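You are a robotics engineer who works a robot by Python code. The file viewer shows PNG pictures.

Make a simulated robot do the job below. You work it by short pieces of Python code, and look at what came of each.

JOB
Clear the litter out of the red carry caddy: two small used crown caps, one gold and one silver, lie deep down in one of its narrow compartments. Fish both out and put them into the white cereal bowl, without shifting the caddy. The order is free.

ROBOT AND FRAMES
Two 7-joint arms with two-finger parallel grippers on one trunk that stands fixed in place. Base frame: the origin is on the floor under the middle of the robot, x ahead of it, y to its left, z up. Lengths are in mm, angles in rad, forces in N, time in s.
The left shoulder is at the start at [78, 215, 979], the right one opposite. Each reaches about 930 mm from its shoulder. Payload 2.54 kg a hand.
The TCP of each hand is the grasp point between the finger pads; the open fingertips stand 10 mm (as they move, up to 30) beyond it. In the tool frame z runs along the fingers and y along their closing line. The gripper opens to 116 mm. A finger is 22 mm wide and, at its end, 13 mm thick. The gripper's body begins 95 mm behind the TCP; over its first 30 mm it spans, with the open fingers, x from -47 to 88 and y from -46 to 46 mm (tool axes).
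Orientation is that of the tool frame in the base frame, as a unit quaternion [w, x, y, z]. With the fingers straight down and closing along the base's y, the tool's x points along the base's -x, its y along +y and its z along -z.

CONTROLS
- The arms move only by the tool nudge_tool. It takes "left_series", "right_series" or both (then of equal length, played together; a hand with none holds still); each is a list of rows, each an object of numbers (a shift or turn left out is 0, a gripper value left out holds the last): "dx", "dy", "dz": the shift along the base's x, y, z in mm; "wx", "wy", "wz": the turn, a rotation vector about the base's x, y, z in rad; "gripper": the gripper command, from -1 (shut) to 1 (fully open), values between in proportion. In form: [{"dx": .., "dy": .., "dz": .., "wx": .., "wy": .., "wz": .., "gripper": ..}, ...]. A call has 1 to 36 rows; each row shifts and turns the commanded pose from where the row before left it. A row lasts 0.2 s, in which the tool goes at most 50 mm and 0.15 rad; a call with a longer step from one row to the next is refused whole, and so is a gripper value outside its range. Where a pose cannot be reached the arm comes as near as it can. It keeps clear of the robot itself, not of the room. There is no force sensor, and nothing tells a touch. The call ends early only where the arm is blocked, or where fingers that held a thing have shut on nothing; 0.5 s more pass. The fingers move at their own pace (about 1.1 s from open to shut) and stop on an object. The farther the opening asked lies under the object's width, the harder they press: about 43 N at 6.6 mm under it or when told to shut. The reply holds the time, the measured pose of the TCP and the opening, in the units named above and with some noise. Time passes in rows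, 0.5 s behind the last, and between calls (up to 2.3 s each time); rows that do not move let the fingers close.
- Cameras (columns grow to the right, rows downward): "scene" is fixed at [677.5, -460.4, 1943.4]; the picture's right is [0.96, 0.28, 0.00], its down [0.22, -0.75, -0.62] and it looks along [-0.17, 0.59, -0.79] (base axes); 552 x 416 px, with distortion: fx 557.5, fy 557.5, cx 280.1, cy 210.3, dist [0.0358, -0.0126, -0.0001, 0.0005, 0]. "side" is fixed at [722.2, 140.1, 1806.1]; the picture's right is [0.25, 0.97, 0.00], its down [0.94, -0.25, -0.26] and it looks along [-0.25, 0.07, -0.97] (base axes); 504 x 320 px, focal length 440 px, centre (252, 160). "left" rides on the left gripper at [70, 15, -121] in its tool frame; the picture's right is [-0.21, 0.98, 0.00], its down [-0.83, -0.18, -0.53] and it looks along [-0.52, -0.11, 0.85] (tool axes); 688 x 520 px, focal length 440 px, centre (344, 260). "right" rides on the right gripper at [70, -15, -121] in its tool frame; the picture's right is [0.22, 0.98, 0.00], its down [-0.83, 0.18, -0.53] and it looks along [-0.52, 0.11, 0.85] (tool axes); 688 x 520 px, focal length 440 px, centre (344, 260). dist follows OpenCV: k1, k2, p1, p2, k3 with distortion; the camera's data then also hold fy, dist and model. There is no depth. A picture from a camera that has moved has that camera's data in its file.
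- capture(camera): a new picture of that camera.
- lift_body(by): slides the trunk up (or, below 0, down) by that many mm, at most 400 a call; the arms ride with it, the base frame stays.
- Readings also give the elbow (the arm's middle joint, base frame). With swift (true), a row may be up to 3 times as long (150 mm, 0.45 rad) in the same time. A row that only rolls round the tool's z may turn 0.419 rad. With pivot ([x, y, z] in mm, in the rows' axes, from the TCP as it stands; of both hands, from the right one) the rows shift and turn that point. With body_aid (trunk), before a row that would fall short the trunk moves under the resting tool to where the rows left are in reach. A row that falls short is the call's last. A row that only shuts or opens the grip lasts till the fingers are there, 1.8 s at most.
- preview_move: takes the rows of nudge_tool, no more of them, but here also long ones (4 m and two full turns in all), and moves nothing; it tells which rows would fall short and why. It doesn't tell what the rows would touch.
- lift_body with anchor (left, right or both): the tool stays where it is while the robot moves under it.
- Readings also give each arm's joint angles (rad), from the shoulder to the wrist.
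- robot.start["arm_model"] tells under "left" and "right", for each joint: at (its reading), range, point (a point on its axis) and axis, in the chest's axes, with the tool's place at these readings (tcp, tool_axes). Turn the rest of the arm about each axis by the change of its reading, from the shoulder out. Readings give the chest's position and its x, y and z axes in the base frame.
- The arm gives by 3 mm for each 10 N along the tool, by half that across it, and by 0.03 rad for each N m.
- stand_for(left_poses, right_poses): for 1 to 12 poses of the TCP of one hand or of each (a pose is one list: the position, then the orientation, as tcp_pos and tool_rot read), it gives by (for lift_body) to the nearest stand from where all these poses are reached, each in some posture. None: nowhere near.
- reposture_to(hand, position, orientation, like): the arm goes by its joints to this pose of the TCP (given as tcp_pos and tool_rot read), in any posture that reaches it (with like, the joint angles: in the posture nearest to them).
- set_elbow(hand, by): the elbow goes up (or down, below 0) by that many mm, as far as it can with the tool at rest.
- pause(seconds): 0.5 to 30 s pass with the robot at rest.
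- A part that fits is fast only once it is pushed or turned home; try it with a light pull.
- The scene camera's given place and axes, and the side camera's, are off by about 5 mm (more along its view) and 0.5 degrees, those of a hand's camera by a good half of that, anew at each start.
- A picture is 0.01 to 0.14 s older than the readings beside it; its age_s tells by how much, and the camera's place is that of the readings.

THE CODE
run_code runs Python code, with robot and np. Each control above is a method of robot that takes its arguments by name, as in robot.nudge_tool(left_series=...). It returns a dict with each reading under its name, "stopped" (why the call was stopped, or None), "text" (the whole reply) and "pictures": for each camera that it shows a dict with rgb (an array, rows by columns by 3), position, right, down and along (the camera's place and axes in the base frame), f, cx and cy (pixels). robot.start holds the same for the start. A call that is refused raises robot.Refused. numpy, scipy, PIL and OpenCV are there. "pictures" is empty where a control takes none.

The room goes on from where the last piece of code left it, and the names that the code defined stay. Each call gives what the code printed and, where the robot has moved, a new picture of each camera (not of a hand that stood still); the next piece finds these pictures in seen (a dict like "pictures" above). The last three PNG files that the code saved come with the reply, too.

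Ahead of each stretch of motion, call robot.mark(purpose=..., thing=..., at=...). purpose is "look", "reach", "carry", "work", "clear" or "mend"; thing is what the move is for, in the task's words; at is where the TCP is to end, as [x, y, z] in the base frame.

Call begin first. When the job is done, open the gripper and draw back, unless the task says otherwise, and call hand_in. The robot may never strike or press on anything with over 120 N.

Request:
begin()

```text
The code runs in /workdir/runs/start0.
clock: 0.0
left_tcp_pos: [371.5, 305.3, 1152.6]
left_tool_rot: [-0.001, 0.0, 1.0, 0.0]
left_width: 115.9
left_joint angles: [0.01, 2.414, 0.597, 1.59, 2.517, -1.946, 0.483]
left_elbow: [91.7, 441.8, 1245.7]
right_tcp_pos: [478.7, -53.6, 1162.4]
right_tool_rot: [0.0, 0.001, 1.0, 0.001]
right_width: 116.1
right_joint angles: [2.449, 0.29, -1.698, 1.148, 2.321, -2.011, 0.979]
right_elbow: [298.5, -296.7, 1241.3]
trunk travel left (down, up): [-216.0, 73.0]
chest position: [48.4, 0.1, 979.3]
chest axes: [[1.0, 0.0, 0.0], [0.0, 1.0, 0.0], [0.0, 0.0, 1.0]]
at 0 s; pictures: scene, right, left, side
```

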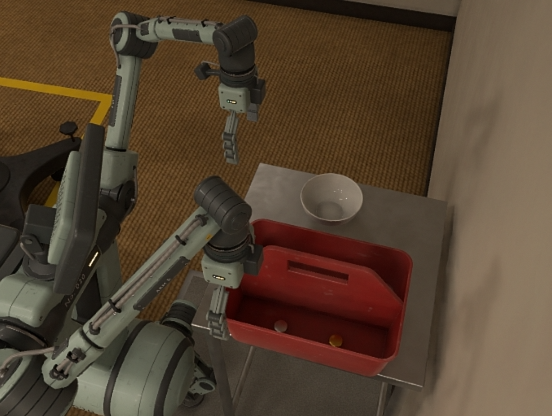

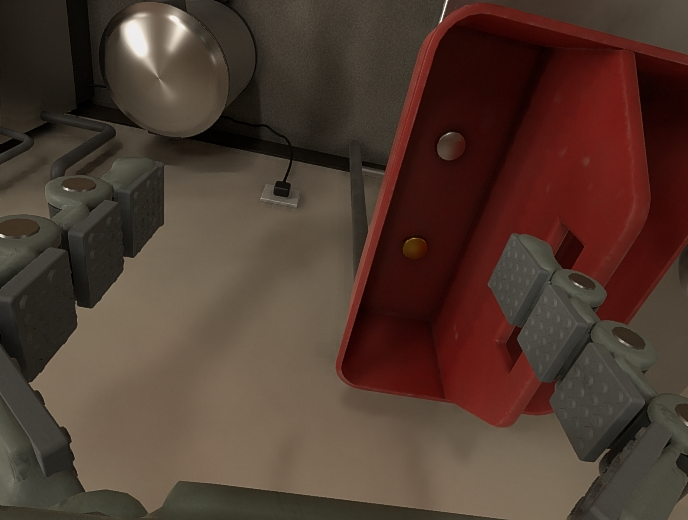

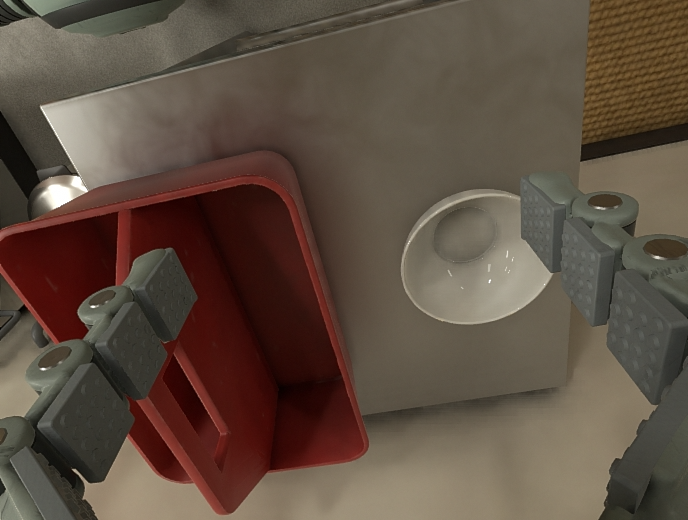

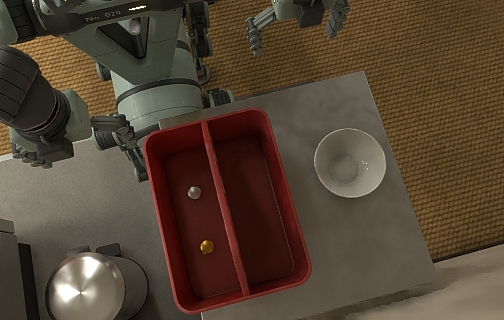

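```python
import numpy as np, cv2
from PIL import Image
S=robot.start
print(S.keys())
P=S['pictures']
for k,p in P.items():
    print(k,{a:(b if a!='rgb' else b.shape) for a,b in p.items()})
print(S['arm_model'])
def up(p,box,s,name,gain=1.0):
    x0,y0,x1,y1=box
    im=p['rgb'][y0:y1,x0:x1]
    im=cv2.resize(np.asarray(im).astype(np.uint8),None,fx=s,fy=s,interpolation=cv2.INTER_CUBIC)
    if gain!=1: im=(255*(im/255.)**(1/gain)).astype(np.uint8)
    Image.fromarray(im).save(name)
up(P['scene'],(190,140,470,400),4,'a.png',1.4)
up(P['side'],(120,60,440,320),4,'b.png',1.4)
up(P['right'],(300,0,688,440),2.5,'c.png',1.4)
```

```text
dict_keys(['stopped', 'text', 'clock', 'left_tcp_pos', 'left_tool_rot', 'left_width', 'left_joint angles', 'left_elbow', 'right_tcp_pos', 'right_tool_rot', 'right_width', 'right_joint angles', 'right_elbow', 'trunk travel left (down, up)', 'chest position', 'chest axes', 'pictures', 'arm_model'])
scene {'position': array([ 677.5, -460.4, 1943.4]), 'right': array([0.9595, 0.2817, 0.    ]), 'down': array([ 0.2214, -0.7539, -0.6186]), 'along': array([-0.1743,  0.5935, -0.7857]), 'f': 557.5, 'cx': 280.1, 'cy': 210.3, 'fy': 557.5, 'dist': array([ 0.0358, -0.0126, -0.0001,  0.0005,  0.    ]), 'model': 'radial', 'age_s': 0.078, 'rgb': (416, 552, 3)}
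right {'position': array([ 408.7,  -67.5, 1282.1]), 'right': array([-0.2136,  0.977 ,  0.0021]), 'down': array([0.8258, 0.1794, 0.5347]), 'along': array([ 0.522 ,  0.116 , -0.8451]), 'f': 439.5, 'cx': 344.0, 'cy': 260.0, 'age_s': 0.041, 'rgb': (520, 688, 3)}
left {'position': array([ 302.2,  320.6, 1272.2]), 'right': array([0.2134, 0.977 , 0.0011]), 'down': array([ 0.8257, -0.181 ,  0.5344]), 'along': array([ 0.5223, -0.1131, -0.8452]), 'f': 439.5, 'cx': 344.0, 'cy': 260.0, 'age_s': 0.045, 'rgb': (520, 688, 3)}
side {'position': array([ 722.2,  140.1, 1806.1]), 'right': array([0.2538, 0.9673, 0.    ]), 'down': array([ 0.935 , -0.2453, -0.2561]), 'along': array([-0.2477,  0.065 , -0.9667]), 'f': 439.6, 'cx': 252.0, 'cy': 160.0, 'age_s': 0.051, 'rgb': (320, 504, 3)}
{'left': {'at': [0.01012, 2.41414, 0.59603, 1.58965, 2.51607, -1.94657, 0.48363], 'range': [[-1.15192, 2.96706], [-0.40143, 2.56563], [-2.56563, 2.56563], [0.03491, 2.51327], [-2.86234, 2.86234], [-2.00713, 2.00713], [-3.00197, 3.00197]], 'point': [[30.0, 150.6, 0.0], [30.0, 215.0, 0.0], [29.2, 284.8, 78.4], [43.9, 439.4, 269.0], [133.6, 405.5, 324.1], [324.1, 305.7, 409.0], [324.1, 305.7, 354.0]], 'axis': [[0.0, -1.0, 0.0], [0.9999, 0.0, 0.01], [0.0075, -0.665, -0.7468], [0.5669, 0.618, -0.5447], [-0.8237, 0.4318, -0.3675], [-0.4643, -0.8857, 0.0001], [-0.0004, 0.0004, 1.0]], 'slides': [False, False, False, False, False, False, False], 'tcp': [324.2, 305.6, 174.0], 'tool_axes': [[-1.0, -0.0007, -0.0004], [-0.0007, 1.0, -0.0004], [0.0004, -0.0004, -1.0]]}, 'right': {'at': [2.44852, 0.28903, -1.6989, 1.14843, 2.32146, -2.0101, 0.9793], 'range': [[-1.15192, 2.96706], [-0.40143, 2.56563], [-2.56563, 2.56563], [0.03491, 2.51327], [-2.86234, 2.86234], [-2.00713, 2.00713], [-3.00197, 3.00197]], 'point': [[30.0, -150.6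, 0.0], [30.0, -215.0, 0.0], [94.3, -244.9, 77.4], [249.9, -295.7, 260.8], [313.8, -227.1, 319.5], [430.7, -53.6, 418.0], [430.7, -53.6, 363.0]], 'axis': [[0.0, -1.0, 0.0], [0.7693, 0.0, -0.6389], [0.6124, -0.285, 0.7374], [-0.7397, 0.1225, 0.6617], [0.5055, 0.7503, 0.4261], [0.8294, -0.5587, -0.0002], [0.0003, 0.0009, -1.0]], 'slides': [False, False, False, False, False, False, False], 'tcp': [430.8, -53.4, 183.0], 'tool_axes': [[-1.0, 0.0012, -0.0003], [0.0012, 1.0, 0.0009], [0.0003, 0.0009, -1.0]]}}
at 0 s; pictures: a.png, b.png, c.png
```

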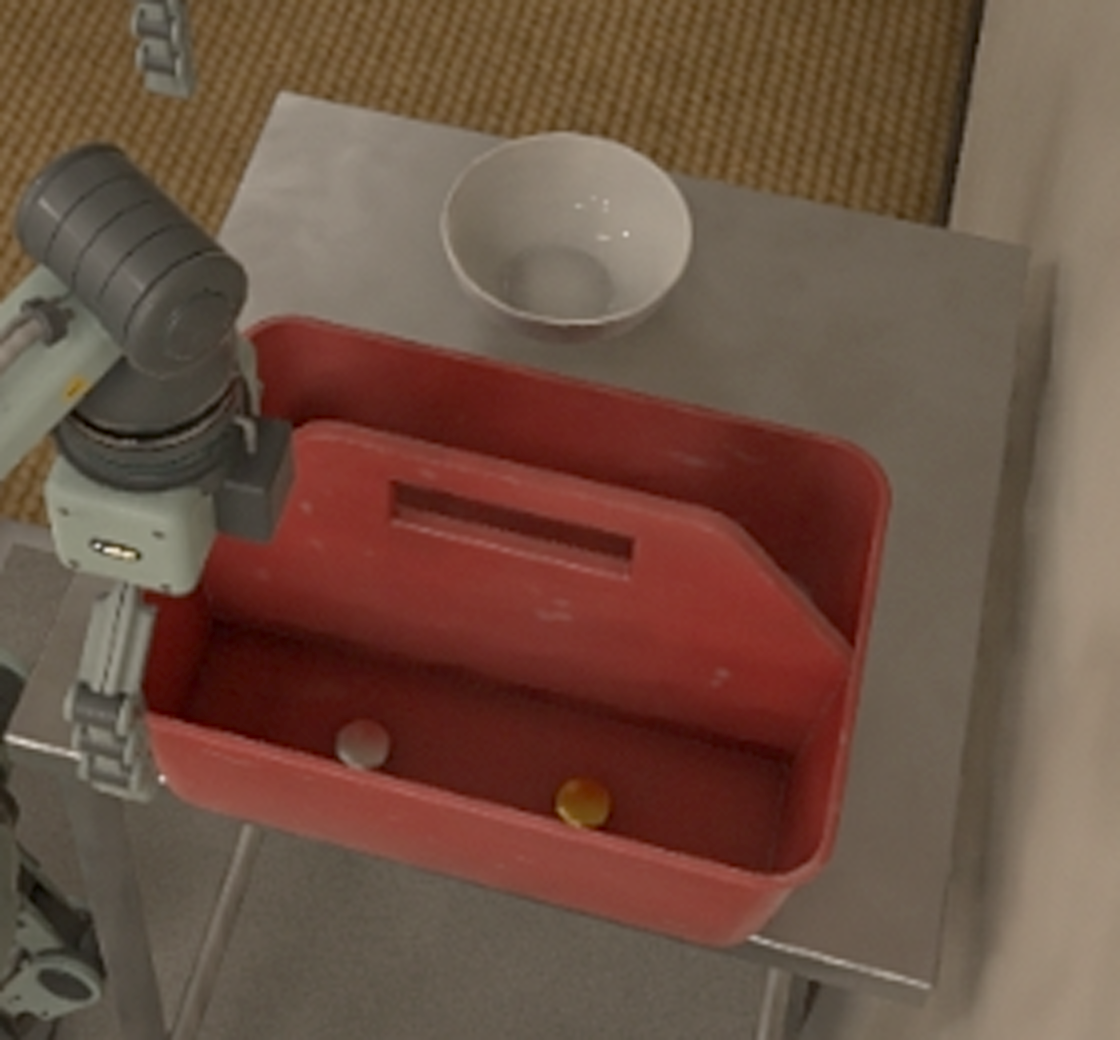

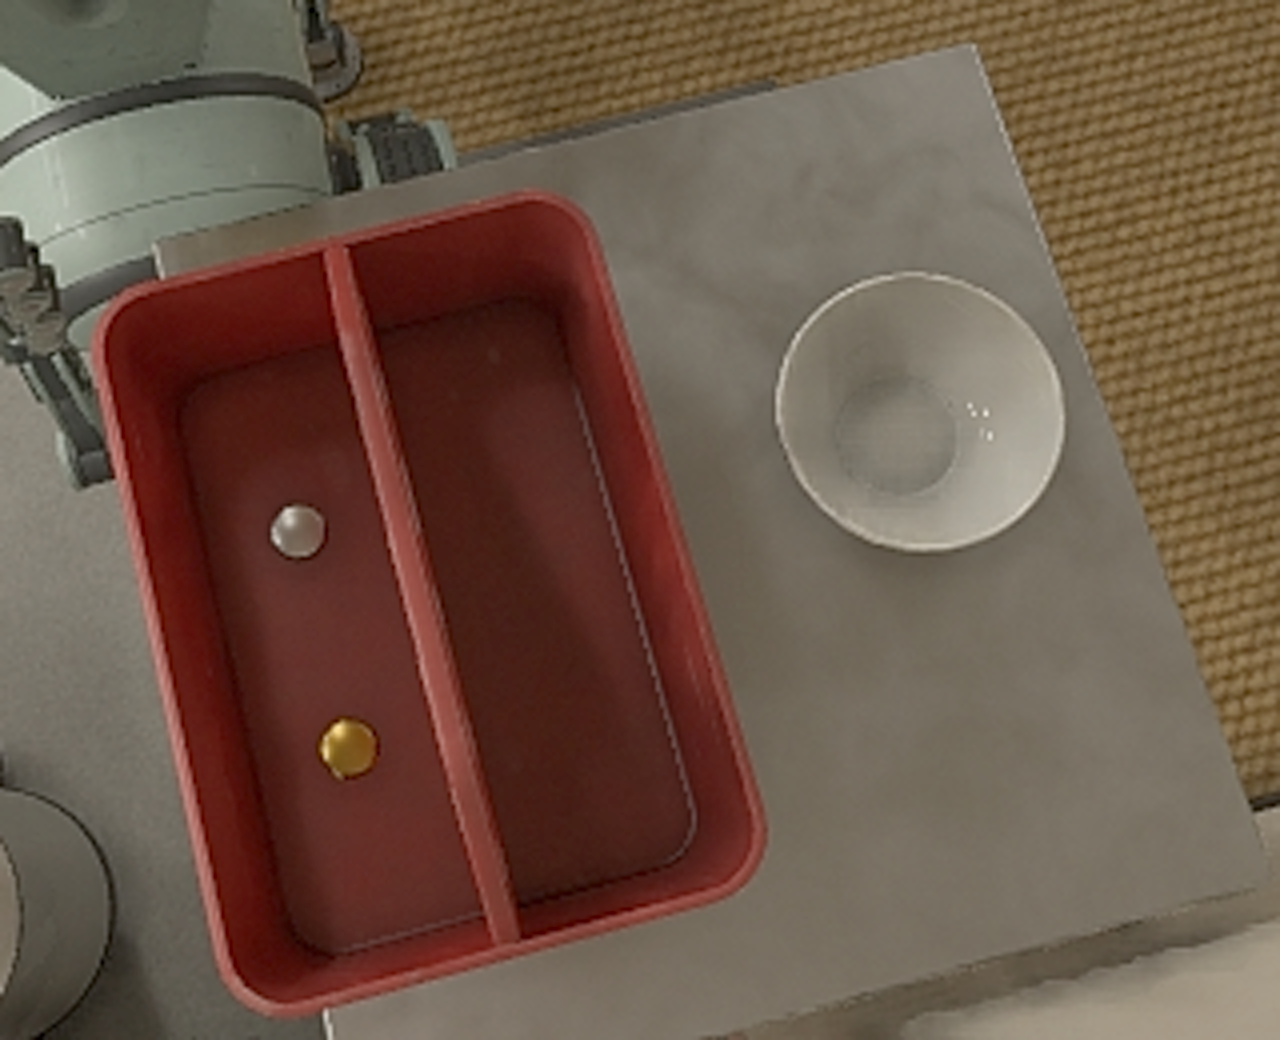

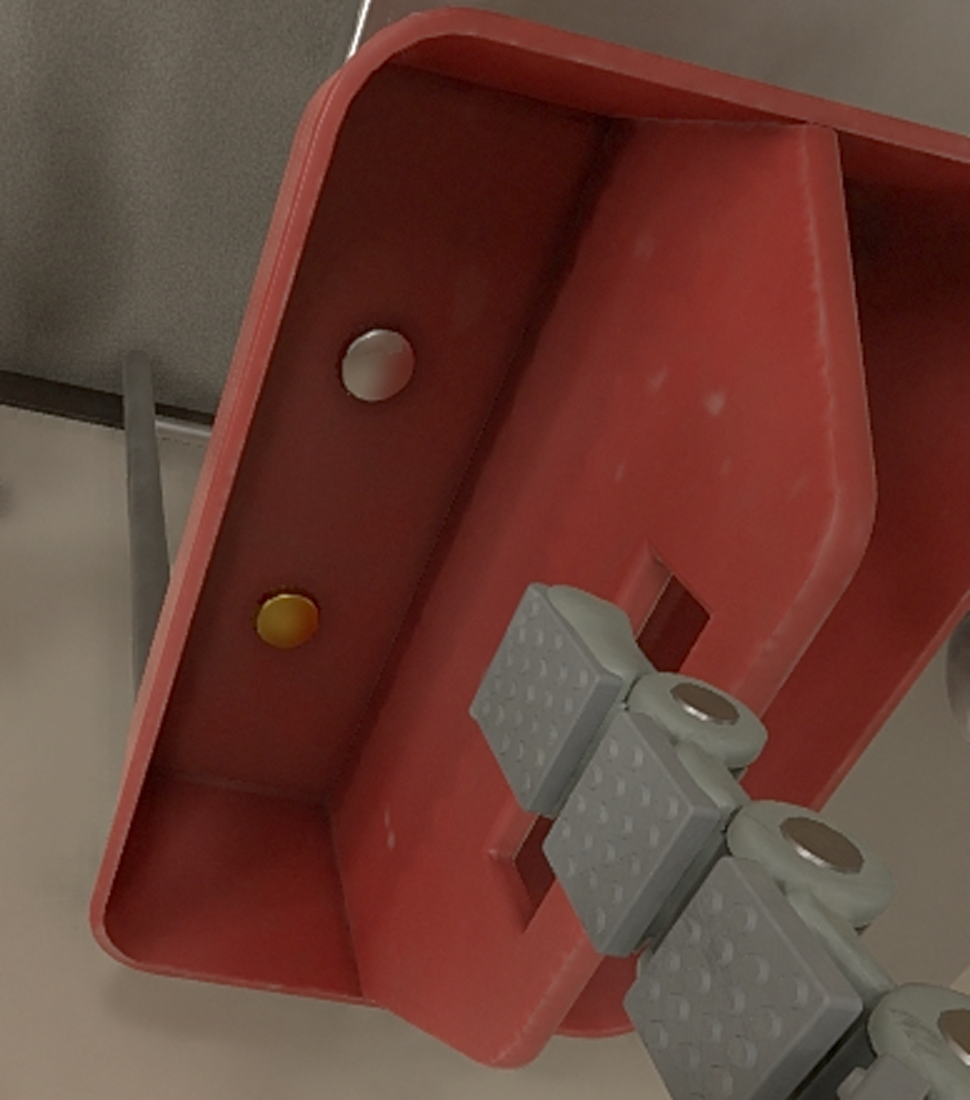

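```python
def ray(p,u,v):
    if 'dist' in p:
        K=np.array([[p['f'],0,p['cx']],[0,p.get('fy',p['f']),p['cy']],[0,0,1]])
        x,y=cv2.undistortPoints(np.array([[[u,v]]],float),K,np.array(p['dist'],float))[0,0]
    else:
        x=(u-p['cx'])/p['f'];y=(v-p['cy'])/p['f']
    d=x*np.array(p['right'])+y*np.array(p['down'])+np.array(p['along'])
    return np.array(p['position'],float),d/np.linalg.norm(d)
def proj(p,X):
    X=np.atleast_2d(np.array(X,float))-p['position']
    c=np.stack([X@p['right'],X@p['down'],X@p['along']],1)
    if 'dist' in p:
        K=np.array([[p['f'],0,p['cx']],[0,p.get('fy',p['f']),p['cy']],[0,0,1]])
        return cv2.projectPoints(c,np.zeros(3),np.zeros(3),K,np.array(p['dist'],float))[0][:,0]
    return np.stack([p['cx']+p['f']*c[:,0]/c[:,2],p['cy']+p['f']*c[:,1]/c[:,2]],1)
def tri(obs):
    A=np.zeros((3,3));b=np.zeros(3)
    R=[ray(p,u,v) for p,u,v in obs]
    for o,d in R:
        M=np.eye(3)-np.outer(d,d);A+=M;b+=M@o
    X=np.linalg.solve(A,b)
    return X.round(1),[round(float(np.linalg.norm(np.cross(X-o,d))),1) for o,d in R]
def onz(p,u,v,z):
    o,d=ray(p,u,v);return (o+d*(z-o[2])/d[2]).round(1)
sc=lambda u,v:(P['scene'],190+u/4,140+v/4)
sd=lambda u,v:(P['side'],120+u/4,60+v/4)
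rt=lambda u,v:(P['right'],300+u/2.5,v/2.5)
print('silver',tri([sc(362,745),sd(298,531),rt(378,365)]))
print('gold',tri([sc(583,803),sd(348,747),rt(288,620)]))
print('div near rim',tri([sd(336,245),rt(820,127),(P['left'],124,210)]))
print('div far rim',tri([sc(853,660),sd(507,940),rt(368,1000)]))
print('table corner near-left',tri([sc(281,93),sd(975,44)]))
print('table corner far-left',tri([sc(1029,248),sd(1272,884),(P['left'],566,386)]))
print('table corner near-right',tri([sc(5,738),sd(156,243),(P['left'],41,105)]))
print('bowl rim c',tri([sc(567,229),sd(920,411)]))
print('bowl bottom c',tri([sc(560,285),sd(895,435),(P['left'],465,235)]))
print('handle far',tri([sc(720,515),rt(505,1065),(P['left'],226,514)]))
print('handle near',tri([sc(315,425),rt(865,510)]))
print('floor far div',tri([sc(790,755),rt(330,800)]))
print('floor near div',tri([sc(212,620),rt(612,120)]))
up(P['left'],(0,100,400,520),2.5,'a.png',1.4)
up(P['left'],(350,130,688,420),3,'b.png',1.4)
up(P['scene'],(150,0,330,360),4,'c.png',1.4)
```

```text
silver (array([521.1,  63.9, 852.3]), [4.5, 3.3, 3.1])
gold (array([641.8,  64.2, 852.3]), [4.3, 3.4, 3.0])
div near rim (array([407. , 123.7, 968. ]), [2.4, 1.8, 3.6])
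div far rim (array([755.6, 121.9, 963.2]), [4.1, 4.1, 0.8])
table corner near-left (array([329.1, 523.1, 830.9]), [3.8, 3.8])
table corner far-left (array([831.7, 517.8, 846.1]), [3.7, 1.6, 4.9])
table corner near-right (array([334.6,  18.8, 841.7]), [3.4, 5.4, 2.7])
bowl rim c (array([552.4, 399.7, 903.6]), [2.9, 2.9])
bowl bottom c (array([553.6, 396.6, 856.2]), [3.5, 3.6, 3.5])
handle far (array([ 681.6,  125.6, 1053.3]), [0.6, 2.4, 2.6])
handle near (array([ 480.3,  131.5, 1041.2]), [2.4, 2.4])
floor far div (array([745.6, 124.3, 843.3]), [0.7, 0.7])
floor near div (array([418.7, 126.1, 827.7]), [2.5, 2.5])
at 0 s; pictures: a.png, b.png, c.png
```

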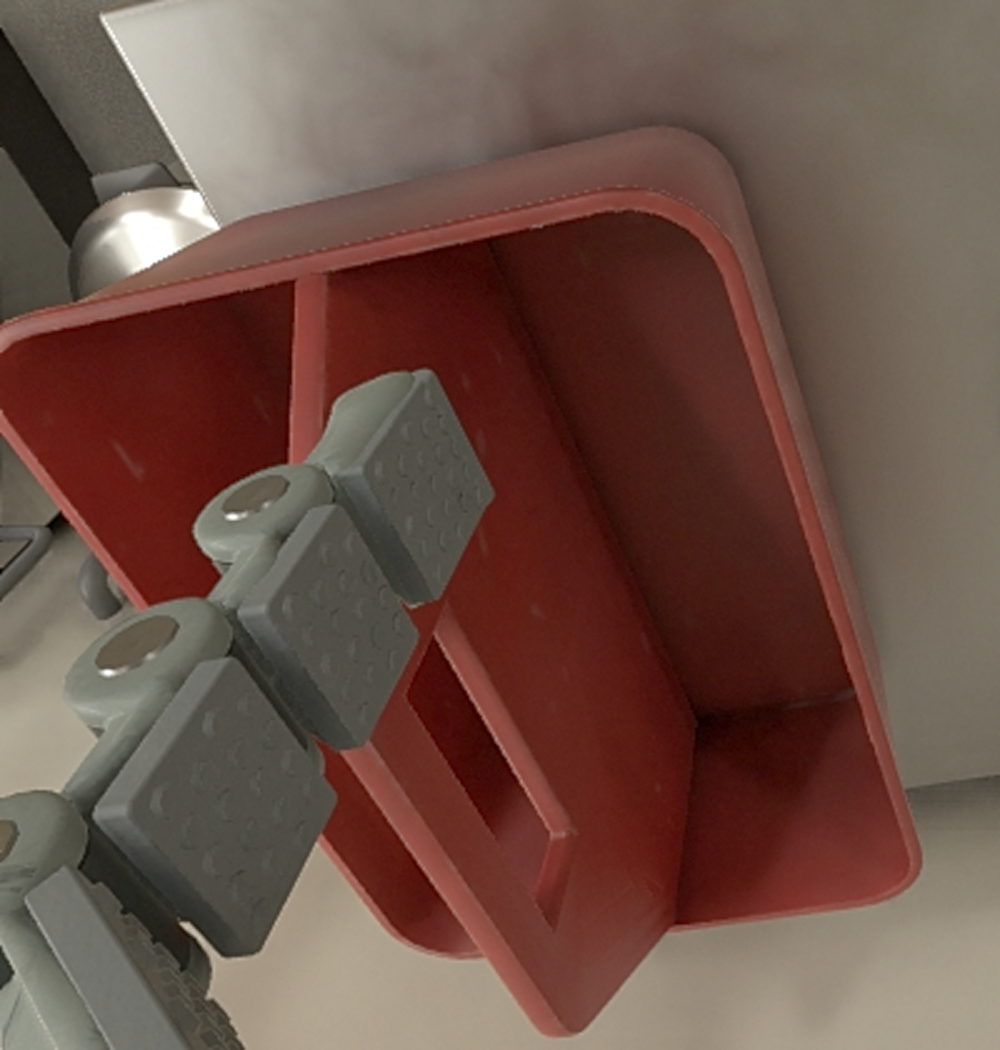

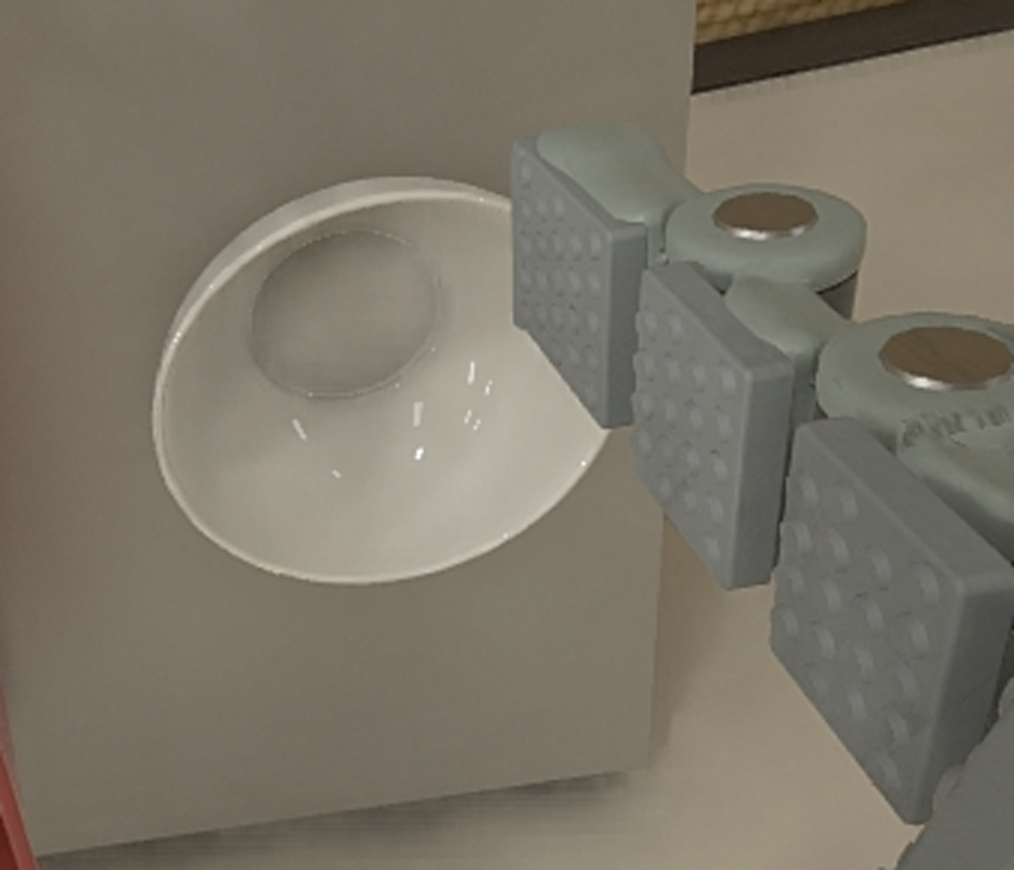

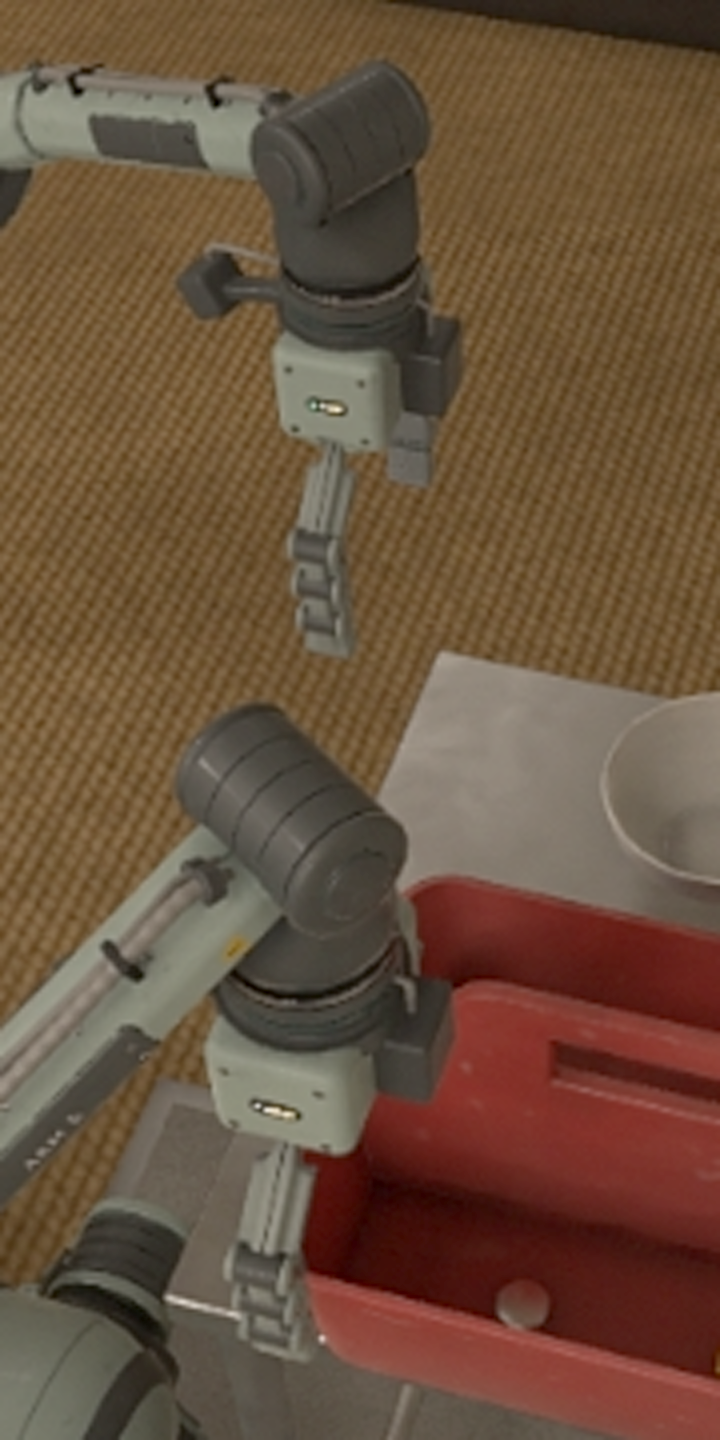

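```python
for z in (960,965,970):
    print('z',z)
    print(' right cam outer rim inner edge',[onz(*rt(u,v),z) for u,v in [(335,135),(255,400),(180,660),(108,910)]])
    print(' side cam outer rim inner edge',[onz(*sd(u,v),z) for u,v in [(108,360),(170,660),(232,960)]])
    print(' side cam left rim inner edge',[onz(*sd(u,v),z) for u,v in [(590,245),(750,810)]])
    print(' near rim inner',[onz(*rt(u,v),z) for u,v in [(500,42),(805,122),(835,128)]])
for z in (840,845):
    print('floor z',z,[onz(*rt(u,v),z) for u,v in [(612,125),(330,800)]],[onz(*sd(u,v),z) for u,v in [(180,420),(288,910)]])
L=np.array(S['left_tcp_pos']);R=np.array(S['right_tcp_pos'])
def rows_abs(p0,pts):
    out=[];p=np.array(p0,float)
    for q in pts:
        d=np.array(q,float)-p;out.append(dict(dx=d[0],dy=d[1],dz=d[2]));p=np.array(q,float)
    return out
pts=[(521,64,1110),(521,64,875),(521,64,1100),(545,250,1100),(553,398,900),(560,250,1100),(620,64,1100),(642,64,1000),(642,64,875),(642,64,1000),(620,64,1100),(560,250,1100),(553,398,900)]
ls=rows_abs(L,pts)
rs=[dict(dy=-120,dx=-40)]+[dict(dx=0)]*(len(ls)-1)
print(robot.preview_move(left_series=ls,right_series=rs)['text'])
print(robot.preview_move(right_series=rows_abs(R,pts))['text'])
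```

```text
z 960
 right cam outer rim inner edge [array([4.355e+02, 7.000e-01, 9.600e+02]), array([5.107e+02, 5.000e-01, 9.600e+02]), array([606.5,   1.5, 960. ]), array([730.5,   2.7, 960. ])]
 side cam outer rim inner edge [array([432. ,  -1.2, 960. ]), array([586.5,  -1.6, 960. ]), array([728.1,  -1.9, 960. ])]
 side cam left rim inner edge [array([434.4, 248.3, 960. ]), array([724.1, 247.2, 960. ])]
 near rim inner [array([405.7,  35.2, 960. ]), array([405.8, 122.1, 960. ]), array([405.4, 130.7, 960. ])]
z 965
 right cam outer rim inner edge [array([ 4.351e+02, -3.000e-01,  9.650e+02]), array([ 5.091e+02, -5.000e-01,  9.650e+02]), array([6.034e+02, 4.000e-01, 9.650e+02]), array([725.5,   1.6, 965. ])]
 side cam outer rim inner edge [array([ 4.337e+02, -4.000e-01,  9.650e+02]), array([ 5.873e+02, -7.000e-01,  9.650e+02]), array([728.1,  -1.1, 965. ])]
 side cam left rim inner edge [array([436.1, 247.7, 965. ]), array([724.1, 246.6, 965. ])]
 near rim inner [array([405.7,  33.6, 965. ]), array([405.8, 119.1, 965. ]), array([405.4, 127.6, 965. ])]
z 970
 right cam outer rim inner edge [array([434.7,  -1.4, 970. ]), array([507.5,  -1.6, 970. ]), array([ 6.004e+02, -7.000e-01,  9.700e+02]), array([7.205e+02, 5.000e-01, 9.700e+02])]
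 side cam outer rim inner edge [array([4.354e+02, 5.000e-01, 9.700e+02]), array([5.881e+02, 1.000e-01, 9.700e+02]), array([ 7.281e+02, -2.000e-01,  9.700e+02])]
 side cam left rim inner edge [array([437.8, 247. , 970. ]), array([724.1, 245.9, 970. ])]
 near rim inner [array([405.7,  32. , 970. ]), array([405.9, 116.2, 970. ]), array([405.5, 124.5, 970. ])]
floor z 840 [array([420.7, 124.1, 840. ]), array([747.8, 125.1, 840. ])] [array([435.9,  11.3, 840. ]), array([711.8,  11.9, 840. ])]
floor z 845 [array([420.6, 122. , 845. ]), array([744. , 122.9, 845. ])] [array([437.4,  12. , 845. ]), array([711.9,  12.5, 845. ])]
left hand would fall short: row 1, 2, 3, 4, 7, 8, 9, 10, 11, 12 (row 1: joint 2, 6 at its end (1 is at the shoulder); short by 103.0 mm and 0.0 rad; another posture of the arm reaches the last pose; with body_aid the robot looks for a place from which the rows are in reach)
right hand would fall short: row 4, 5, 6, 7, 8, 11, 12, 13 (row 4: the arm would meet the robot's body; short by 100.0 mm and 0.0 rad; no clear posture reaches the last pose from here; with body_aid the robot looks for a place from which the rows are in reach)
at 0 s; pictures: scene, side
```

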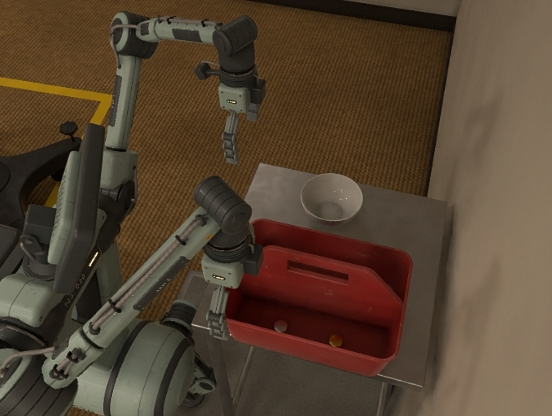

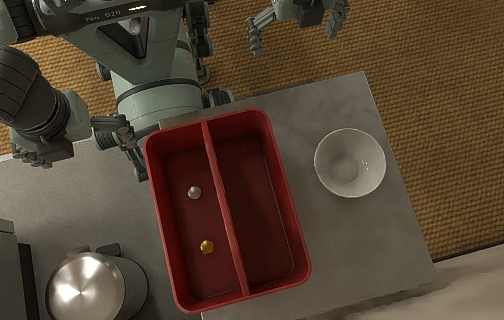

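```python
from scipy.spatial.transform import Rotation as Rot
from scipy.optimize import least_squares
AM=S['arm_model']
def fk(h,q,chest=(48.4,0.1,979.3),full=False):
    m=AM[h];Rr=np.eye(3);t=np.zeros(3);pts=[]
    for i in range(7):
        a=np.array(m['axis'][i]);a=a/np.linalg.norm(a);p=np.array(m['point'][i])
        pts.append(Rr@p+t+chest)
        Ri=Rot.from_rotvec(a*(q[i]-m['at'][i])).as_matrix()
        t=t+Rr@(p-Ri@p);Rr=Rr@Ri
    T=Rr@np.array(m['tcp'])+t+chest
    A=Rr@np.array(m['tool_axes']).T
    return (T,A,np.array(pts)) if full else (T,A)
Rdown=np.diag([-1.,1,-1])
def ik(h,p,Rt,q0,chest=(48.4,0.1,979.3),w=0.002):
    rg=np.array(AM[h]['range'])
    def f(q):
        T,A=fk(h,q,chest)
        return np.r_[(T-p)/100,Rot.from_matrix(A@Rt.T).as_rotvec()*3,w*(q-q0)]
    r=least_squares(f,np.clip(q0,rg[:,0]+1e-3,rg[:,1]-1e-3),bounds=(rg[:,0],rg[:,1]))
    return r.x,np.linalg.norm(r.fun[:6])
rng=np.random.default_rng(0)
rg=np.array(AM['left']['range'])
for dzc in (0,70):
  ch=(48.4,0.1,979.3+dzc)
  for p in [(521,62,1110),(521,62,872),(642,62,872),(642,62,1095),(553,398,900)]:
    sols=[]
    for k in range(14):
        q,e=ik('left',np.array(p,float),Rdown,rng.uniform(rg[:,0],rg[:,1]),ch,w=1e-4)
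        if e<0.01: sols.append(q)
    print(dzc,p,len(sols))
    for q in sorted(sols,key=lambda q:-np.min(np.minimum(q-rg[:,0],rg[:,1]-q)))[:5]:
        print('   ',q.round(2),fk('left',q,ch,True)[2][3].round())
```

```text
0 (521, 62, 1110) 4
    [ 2.26  0.32 -1.57  1.19 -1.01  2.   -2.15] [ 339.  308. 1194.]
    [ 2.25  0.32 -1.55  1.19 -1.02  2.01 -2.15] [ 341.  308. 1192.]
    [ 2.25  0.32 -1.55  1.19 -1.02  2.01 -2.15] [ 341.  308. 1192.]
    [ 2.25  0.32 -1.55  1.19  2.12 -2.01  1.  ] [ 341.  308. 1192.]
0 (521, 62, 872) 3
    [ 1.66  0.49 -1.33  1.7  -1.45  1.84 -1.91] [ 394.  364. 1013.]
    [ 1.5   0.44 -1.11  1.7   1.56 -2.01  1.24] [403. 347. 964.]
    [ 1.5   0.44 -1.11  1.7   1.56 -2.01  1.24] [403. 347. 964.]
0 (642, 62, 872) 5
    [ 1.95  0.29 -1.86  1.17 -1.17  1.56 -2.32] [ 396.  298. 1101.]
    [ 1.88  0.31 -1.72  1.17 -1.28  1.64 -2.3 ] [ 403.  303. 1079.]
    [ 1.78  0.32 -1.55  1.17  1.72 -1.73  0.87] [ 410.  305. 1050.]
    [ 1.71  0.31 -1.41  1.17  1.61 -1.8   0.87] [ 414.  303. 1028.]
    [ 1.51  0.24 -1.05  1.17  1.3  -2.01  0.85] [422. 282. 968.]
0 (642, 62, 1095) 9
    [ 2.28 -0.06 -2.31  0.46 -0.6   1.92 -2.72] [ 351.  179. 1197.]
    [ 2.24 -0.03 -2.06  0.46  2.3  -1.96  0.47] [ 359.  187. 1187.]
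    [ 2.19 -0.01 -1.84  0.46 -1.04  2.01 -2.64] [ 367.  192. 1178.]
    [ 2.19 -0.01 -1.84  0.46 -1.05  2.01 -2.64] [ 367.  192. 1177.]
    [ 2.19 -0.01 -1.84  0.46  2.09 -2.01  0.5 ] [ 367.  192. 1177.]
0 (553, 398, 900) 8
    [ 2.31 -0.26  2.19  1.5  -2.34 -1.33 -0.92] [ 338.  142. 1203.]
    [-0.49  2.44  0.26  1.5   2.38 -1.31  0.16] [ 223.  436. 1210.]
    [ 1.83  1.09 -1.49  1.5  -1.47  1.89 -2.71] [ 252.  516. 1027.]
    [ 1.8   1.09 -1.45  1.5   1.66 -1.9   0.44] [ 254.  516. 1023.]
    [ 2.07 -0.36  1.83  1.5   1.1   1.54  2.07] [ 374.  108. 1135.]
70 (521, 62, 1110) 3
    [ 2.54  0.29 -2.17  1.4  -0.64  1.59 -2.33] [ 279.  301. 1323.]
    [ 2.33  0.39 -1.83  1.4  -0.89  1.74 -2.16] [ 322.  329. 1274.]
    [ 2.01  0.39 -1.35  1.4   1.94 -2.01  1.14] [ 376.  331. 1195.]
70 (521, 62, 872) 6
    [ 1.78  0.53 -1.67  1.75  1.75 -1.54  1.22] [ 384.  374. 1113.]
    [ 1.69  0.53 -1.56  1.75  1.69 -1.62  1.23] [ 388.  375. 1087.]
    [ 1.38  0.47 -1.16  1.75  1.45 -1.91  1.23] [394. 358. 995.]
    [ 2.44  0.13 -2.56  1.76 -0.59  0.91 -2.35] [ 317.  251. 1304.]
    [ 1.28  0.43 -1.04  1.75  1.37 -2.01  1.21] [393. 345. 967.]
70 (642, 62, 872) 7
    [ 1.84  0.32 -1.86  1.23  1.88 -1.47  0.86] [ 406.  306. 1134.]
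    [ 1.77  0.33 -1.74  1.23 -1.36  1.54 -2.26] [ 410.  311. 1113.]
    [ 1.41  0.28 -1.11  1.23 -1.87  1.9  -2.28] [ 417.  295. 1002.]
    [ 1.31  0.22 -0.92  1.23  1.09 -2.01  0.81] [415. 277. 972.]
    [ 1.31  0.22 -0.92  1.23  1.09 -2.01  0.81] [415. 277. 972.]
70 (642, 62, 1095) 3
    [ 2.15  0.15 -1.86  0.83  2.12 -1.82  0.66] [ 374.  249. 1235.]
    [ 2.04  0.17 -1.58  0.83 -1.27  1.93 -2.43] [ 390.  254. 1205.]
    [ 1.96  0.16 -1.38  0.83  1.7  -2.01  0.73] [ 400.  252. 1184.]
70 (553, 398, 900) 13
    [-0.8   2.14  0.72  1.57  1.96 -1.42  0.37] [ 232.  503. 1178.]
    [ 2.08  1.1  -2.03  1.57 -1.35  1.58 -2.72] [ 235.  519. 1127.]
    [ 2.17  1.08 -2.15  1.57 -1.3   1.53 -2.73] [ 233.  516. 1142.]
    [-0.77  2.16  0.67  1.57 -1.15  1.4  -2.78] [ 232.  499. 1186.]
    [ 2.37 -0.11  2.47  1.57  0.61  1.05  2.34] [ 333.  189. 1289.]
at 0 s; pictures: none, as the robot has not moved
```

```python
ch=(48.4,0.1,979.3+70)
q0=np.array(S['left_joint angles'])
for tgt in [(521,62,1135),(521,62,1150)]:
  q1,e=ik('left',np.array(tgt,float),Rdown,np.array([2.33,0.39,-1.83,1.4,2.25,-1.74,0.98]),ch)
  print(q1.round(3),e)
  for s in np.linspace(0,1,11):
    T,A,pp=fk('left',q0+(q1-q0)*s,ch,True)
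    print(round(s,1),T.round(),A[:,2].round(2),pp[3].round())
qd=[0,0,1,0]
print(robot.stand_for(left_poses=[[521,62,1135]+qd,[521,62,872]+qd,[642,62,872]+qd,[642,62,1110]+qd,[553,398,900]+qd])['text'])
def tool(S,h='left'):
    w,x,y,z=S[h+'_tool_rot'];return np.array(S[h+'_tcp_pos']),Rot.from_quat([x,y,z,w]).as_matrix()
T,A=tool(S)
for (u,v,yy) in [(521,178,58),(521.5,238,58),(171,248,-58),(197.5,298,-58)]:
    o,d=ray(P['left'],u,v);o=A.T@(o-T);d=A.T@d
    print((o+d*(yy-o[1])/d[1]).round(1))
print(onz(*rt(378,365),850),onz(*rt(288,620),850),onz(*sd(298,531),850),onz(*sd(348,747),850))
```

```text
[ 2.353  0.363 -1.818  1.33   2.265 -1.797  0.955] 2.947784811293488e-07
0.0 [ 373.  305. 1223.] [ 0. -0. -1.] [  92.  440. 1318.]
0.1 [ 354.  390. 1215.] [ 0.11 -0.21 -0.97] [  45.  492. 1262.]
0.2 [ 348.  446. 1179.] [ 0.19 -0.42 -0.89] [  27.  532. 1191.]
0.3 [ 366.  466. 1132.] [ 0.2  -0.59 -0.78] [  43.  557. 1120.]
0.4 [ 405.  447. 1091.] [ 0.15 -0.72 -0.67] [  89.  565. 1065.]
0.5 [ 453.  393. 1071.] [ 0.04 -0.79 -0.61] [ 154.  557. 1036.]
0.6 [ 493.  317. 1071.] [-0.09 -0.78 -0.62] [ 225.  533. 1040.]
0.7 [ 516.  232. 1085.] [-0.19 -0.69 -0.7 ] [ 287.  496. 1075.]
0.8 [ 523.  153. 1101.] [-0.22 -0.51 -0.83] [ 328.  446. 1135.]
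0.9 [ 521.   94. 1116.] [-0.15 -0.28 -0.95] [ 339.  387. 1208.]
1.0 [ 521.   62. 1135.] [-0. -0. -1.] [ 319.  321. 1281.]
[ 2.366  0.347 -1.811  1.286  2.274 -1.829  0.941] 4.862414406491563e-07
0.0 [ 373.  305. 1223.] [ 0. -0. -1.] [  92.  440. 1318.]
0.1 [ 353.  390. 1217.] [ 0.11 -0.22 -0.97] [  45.  492. 1261.]
0.2 [ 347.  448. 1181.] [ 0.19 -0.42 -0.89] [  28.  532. 1190.]
0.3 [ 365.  468. 1134.] [ 0.2  -0.6  -0.77] [  44.  557. 1119.]
0.4 [ 405.  450. 1094.] [ 0.15 -0.73 -0.67] [  90.  565. 1064.]
0.5 [ 453.  397. 1074.] [ 0.04 -0.8  -0.6 ] [ 156.  557. 1036.]
0.6 [ 494.  321. 1076.] [-0.09 -0.78 -0.61] [ 228.  532. 1040.]
0.7 [ 518.  235. 1091.] [-0.2  -0.69 -0.7 ] [ 290.  493. 1077.]
0.8 [ 525.  156. 1110.] [-0.22 -0.52 -0.83] [ 330.  442. 1139.]
0.9 [ 523.   96. 1128.] [-0.16 -0.28 -0.95] [ 340.  382. 1213.]
1.0 [ 521.   62. 1150.] [-0. -0. -1.] [ 317.  316. 1286.]
by: None
[ 7.5 58.   8.8]
[-14.1  58.    8.5]
[  7.4 -58.    8.4]
[-15.  -58.    9.3]
[521.1  67.7 850. ] [642.4  67.9 850. ] [517.3  62.7 850. ] [638.4  62.6 850. ]
at 0 s; pictures: scene, side
```

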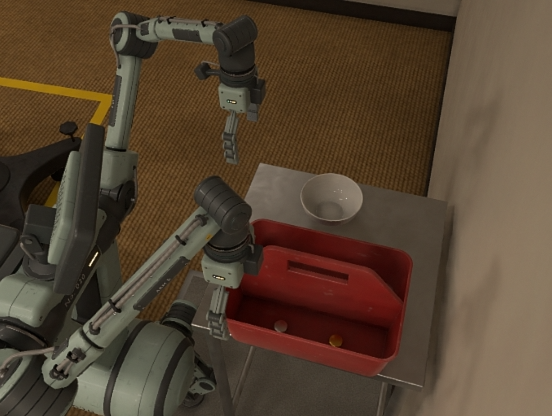

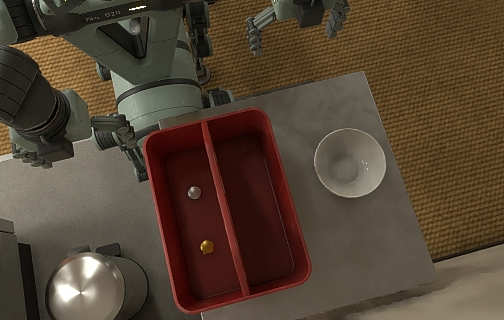

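```python
def ease(n):
    t=np.linspace(0,1,n+1);s=t*t*(3-2*t);s=0.6*s+0.4*t
    return np.diff(s)
rs=[dict(dx=-40*k,dy=-140*k) for k in ease(5)]
pv=robot.preview_move(right_series=rs)['text'];print(pv)
if 'would fall short' not in pv:
    robot.mark(purpose='clear',thing='right hand, out of the way over the caddy',at=[439,-194,1162])
    r=robot.nudge_tool(right_series=rs);print(r['text'])
    PR1=r['pictures'];SR1=r
    for p in ([515,62,1180],[521,62,872],[642,62,872],[642,62,1110],[553,398,900]):
        print(p,robot.stand_for(left_poses=[p+qd])['text'])
```

```text
every row is in reach
clock: 1.5
left_tcp_pos: [371.6, 305.4, 1152.5]
left_tool_rot: [-0.001, 0.0, 1.0, 0.0]
left_width: 115.9
left_joint angles: [0.009, 2.416, 0.597, 1.588, 2.517, -1.948, 0.483]
left_elbow: [91.7, 441.8, 1245.7]
right_tcp_pos: [439.2, -192.6, 1161.8]
right_tool_rot: [0.0, 0.0, 1.0, 0.002]
right_width: 116.1
right_joint angles: [2.663, 0.614, -1.941, 1.403, 2.396, -2.011, 0.81]
right_elbow: [221.8, -398.1, 1241.9]
right joints allow a turn about the tool's z of: [2.443, -3.665]
trunk travel left (down, up): [-216.0, 73.0]
chest position: [48.5, 0.2, 978.9]
chest axes: [[1.0, 0.0, -0.0001], [0.0, 1.0, -0.0002], [0.0001, 0.0002, 1.0]]
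[515, 62, 1180] by: 0.0
[521, 62, 872] by: 0.0
[642, 62, 872] by: 0.0
[642, 62, 1110] by: None
[553, 398, 900] by: 0.0
at 2 s; pictures: scene, right, side
```

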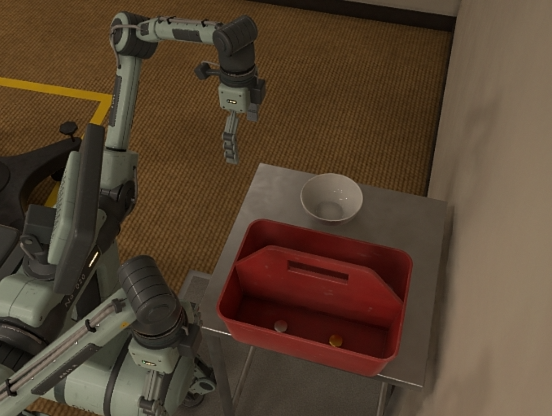

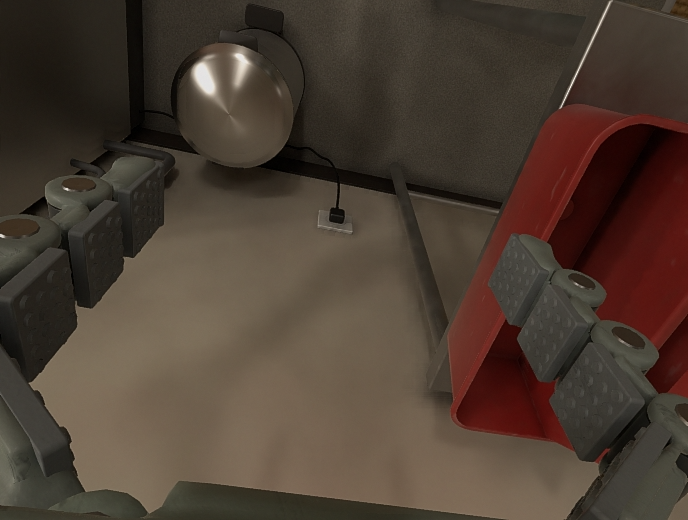

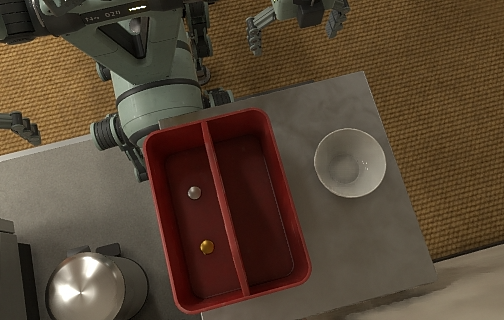

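```python
tgt=[518,62,1175]
q1,e=ik('left',np.array(tgt,float),Rdown,np.array([2.45,0.3,-2.0,1.25,2.4,-1.75,0.85]),(48.4,0.1,979+68))
print(q1.round(2),e,fk('left',q1,(48.4,0.1,979+68),True)[2][3])
robot.mark(purpose='reach',thing='silver crown cap',at=tgt)
r=robot.lift_body(by=68);print(r['text'])
try:
    r=robot.reposture_to(hand='left',position=tgt,orientation=qd,like=[float(v) for v in q1]);print(r['text'])
except robot.Refused as ex: print('refused',ex)
```

```text
[ 2.49  0.29 -1.98  1.21  2.42 -1.81  0.84] 2.1091776432664648e-07 [ 290.3979003   296.50831249 1314.09401381]
clock: 2.9
left_tcp_pos: [372.0, 305.0, 1220.9]
left_tool_rot: [-0.001, -0.001, 1.0, 0.0]
left_width: 115.9
left_joint angles: [0.01, 2.414, 0.595, 1.59, 2.517, -1.946, 0.483]
left_elbow: [91.9, 439.8, 1313.3]
right_tcp_pos: [437.9, -193.2, 1229.9]
right_tool_rot: [0.0, 0.001, 1.0, 0.0]
right_width: 116.1
right_joint angles: [2.662, 0.616, -1.941, 1.405, 2.395, -2.011, 0.812]
right_elbow: [220.3, -401.5, 1306.5]
trunk travel left (down, up): [-284.0, 5.0]
chest position: [48.5, -0.8, 1046.0]
chest axes: [[1.0, 0.0, -0.0003], [0.0, 1.0, 0.0], [0.0003, 0.0, 1.0]]
refused it found no way there; nothing moved
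at 3 s; pictures: scene, right, left, side
```

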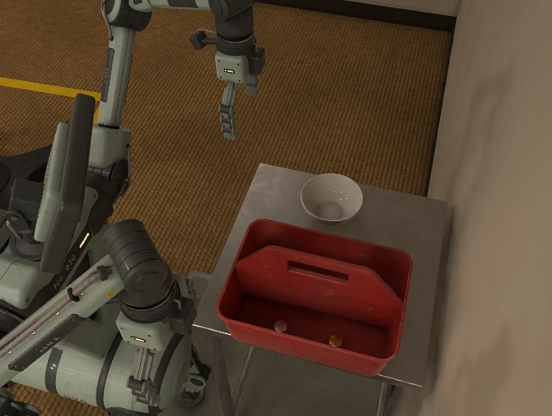

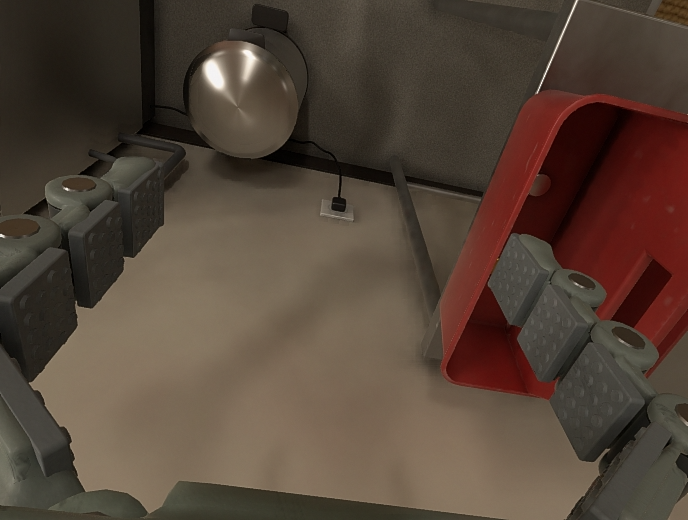

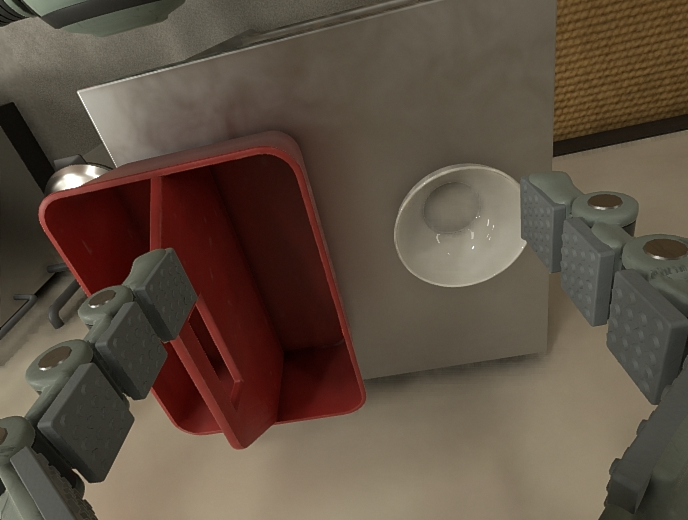

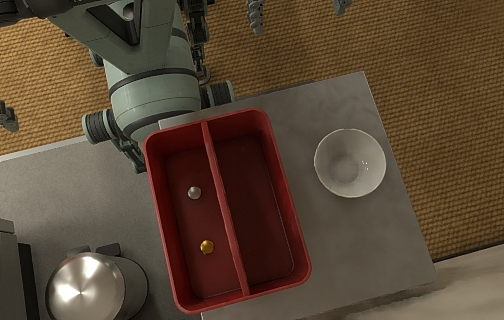

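```python
S1=r; P1=dict(seen)
ch=np.array(S1['chest position']);q0=np.array(S1['left_joint angles'])
def boxd(p,lo,hi): return np.linalg.norm(np.maximum(0,np.maximum(lo-p,p-hi)),axis=-1)
def clear(pts):
    return min(boxd(pts,np.array([400,-6,840]),np.array([762,254,968])).min(),boxd(pts,np.array([440,118,840]),np.array([720,130,1058])).min())
hp=np.array([[x,y,z] for x in(-11,11) for y,z in [(58,10),(-58,10),(72,10),(-72,10),(85,-25),(-85,-25),(85,-50),(-85,-50)]]+[[x,y,-95] for x in(-47,88) for y in(-46,46)],float)
def evalpath(q0,q1):
    Ts=[];c=1e9
    for s in np.linspace(0,1,41):
        T,A=fk('left',q0+(q1-q0)*s,ch);Ts.append(T);c=min(c,clear(T+hp@A.T))
    Ts=np.array(Ts);a,b=Ts[0],Ts[-1]
    t=np.clip((Ts-a)@(b-a)/((b-a)@(b-a)),0,1)
    return round(min(a[2],b[2])-Ts[:,2].min()),round(np.linalg.norm(Ts-a-t[:,None]*(b-a),axis=1).max()),round(c)
for tgt in [(520,62,1150),(520,62,1130),(520,62,1115),(520,150,1125),(500,240,1120),(500,240,1100)]:
  for g in ([2.05,0.39,-1.35,1.4,1.94,-1.98,1.14],[2.2,0.39,-1.6,1.4,2.1,-1.88,1.05],[2.45,0.3,-2.0,1.25,2.4,-1.75,0.85]):
    q1,e=ik('left',np.array(tgt,float),Rdown,np.array(g),ch)
    print(tgt,q1.round(2),round(e,3),'sink,dev,clear',evalpath(q0,q1))
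```

```text
(520, 62, 1150) [ 2.16  0.36 -1.46  1.28  2.05 -2.01  1.06] 0.0 sink,dev,clear (89, 208, 58)
(520, 62, 1150) [ 2.23  0.36 -1.58  1.28  2.13 -1.94  1.02] 0.0 sink,dev,clear (85, 204, 54)
(520, 62, 1150) [ 2.48  0.31 -1.99  1.28  2.4  -1.76  0.86] 0.0 sink,dev,clear (77, 190, 33)
(520, 62, 1130) [ 2.09  0.38 -1.4   1.34  2.   -2.01  1.1 ] 0.0 sink,dev,clear (78, 211, 44)
(520, 62, 1130) [ 2.21  0.39 -1.59  1.34  2.12 -1.91  1.04] 0.0 sink,dev,clear (71, 203, 40)
(520, 62, 1130) [ 2.47  0.33 -2.    1.34  2.39 -1.71  0.88] 0.0 sink,dev,clear (61, 189, 20)
(520, 62, 1115) [ 2.04  0.39 -1.37  1.38  1.96 -2.01  1.13] 0.0 sink,dev,clear (70, 213, 33)
(520, 62, 1115) [ 2.19  0.4  -1.6   1.38  2.11 -1.88  1.06] 0.0 sink,dev,clear (61, 204, 29)
(520, 62, 1115) [ 2.45  0.34 -2.01  1.38  2.38 -1.68  0.89] 0.0 sink,dev,clear (49, 189, 9)
(520, 150, 1125) [ 2.13  0.59 -1.48  1.44  2.02 -2.01  0.97] 0.0 sink,dev,clear (72, 211, 45)
(520, 150, 1125) [ 2.21  0.59 -1.61  1.44  2.08 -1.95  0.94] 0.0 sink,dev,clear (70, 208, 45)
(520, 150, 1125) [ 2.49  0.53 -2.05  1.44  2.32 -1.74  0.78] 0.0 sink,dev,clear (65, 196, 45)
(500, 240, 1120) [ 2.23  0.81 -1.61  1.54  2.04 -2.01  0.83] 0.0 sink,dev,clear (66, 213, 64)
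(500, 240, 1120) [ 2.23  0.81 -1.61  1.54  2.04 -2.01  0.83] 0.0 sink,dev,clear (66, 213, 64)
(500, 240, 1120) [ 2.55  0.74 -2.09  1.54  2.25 -1.8   0.69] 0.0 sink,dev,clear (68, 204, 53)
(500, 240, 1100) [ 2.15  0.83 -1.54  1.59  2.   -2.01  0.86] 0.0 sink,dev,clear (55, 213, 50)
(500, 240, 1100) [ 2.21  0.83 -1.62  1.59  2.03 -1.97  0.84] 0.0 sink,dev,clear (55, 212, 50)
(500, 240, 1100) [ 2.54  0.76 -2.11  1.59  2.23 -1.76  0.71] 0.0 sink,dev,clear (55, 203, 40)
at 3 s; pictures: none, as the robot has not moved
```

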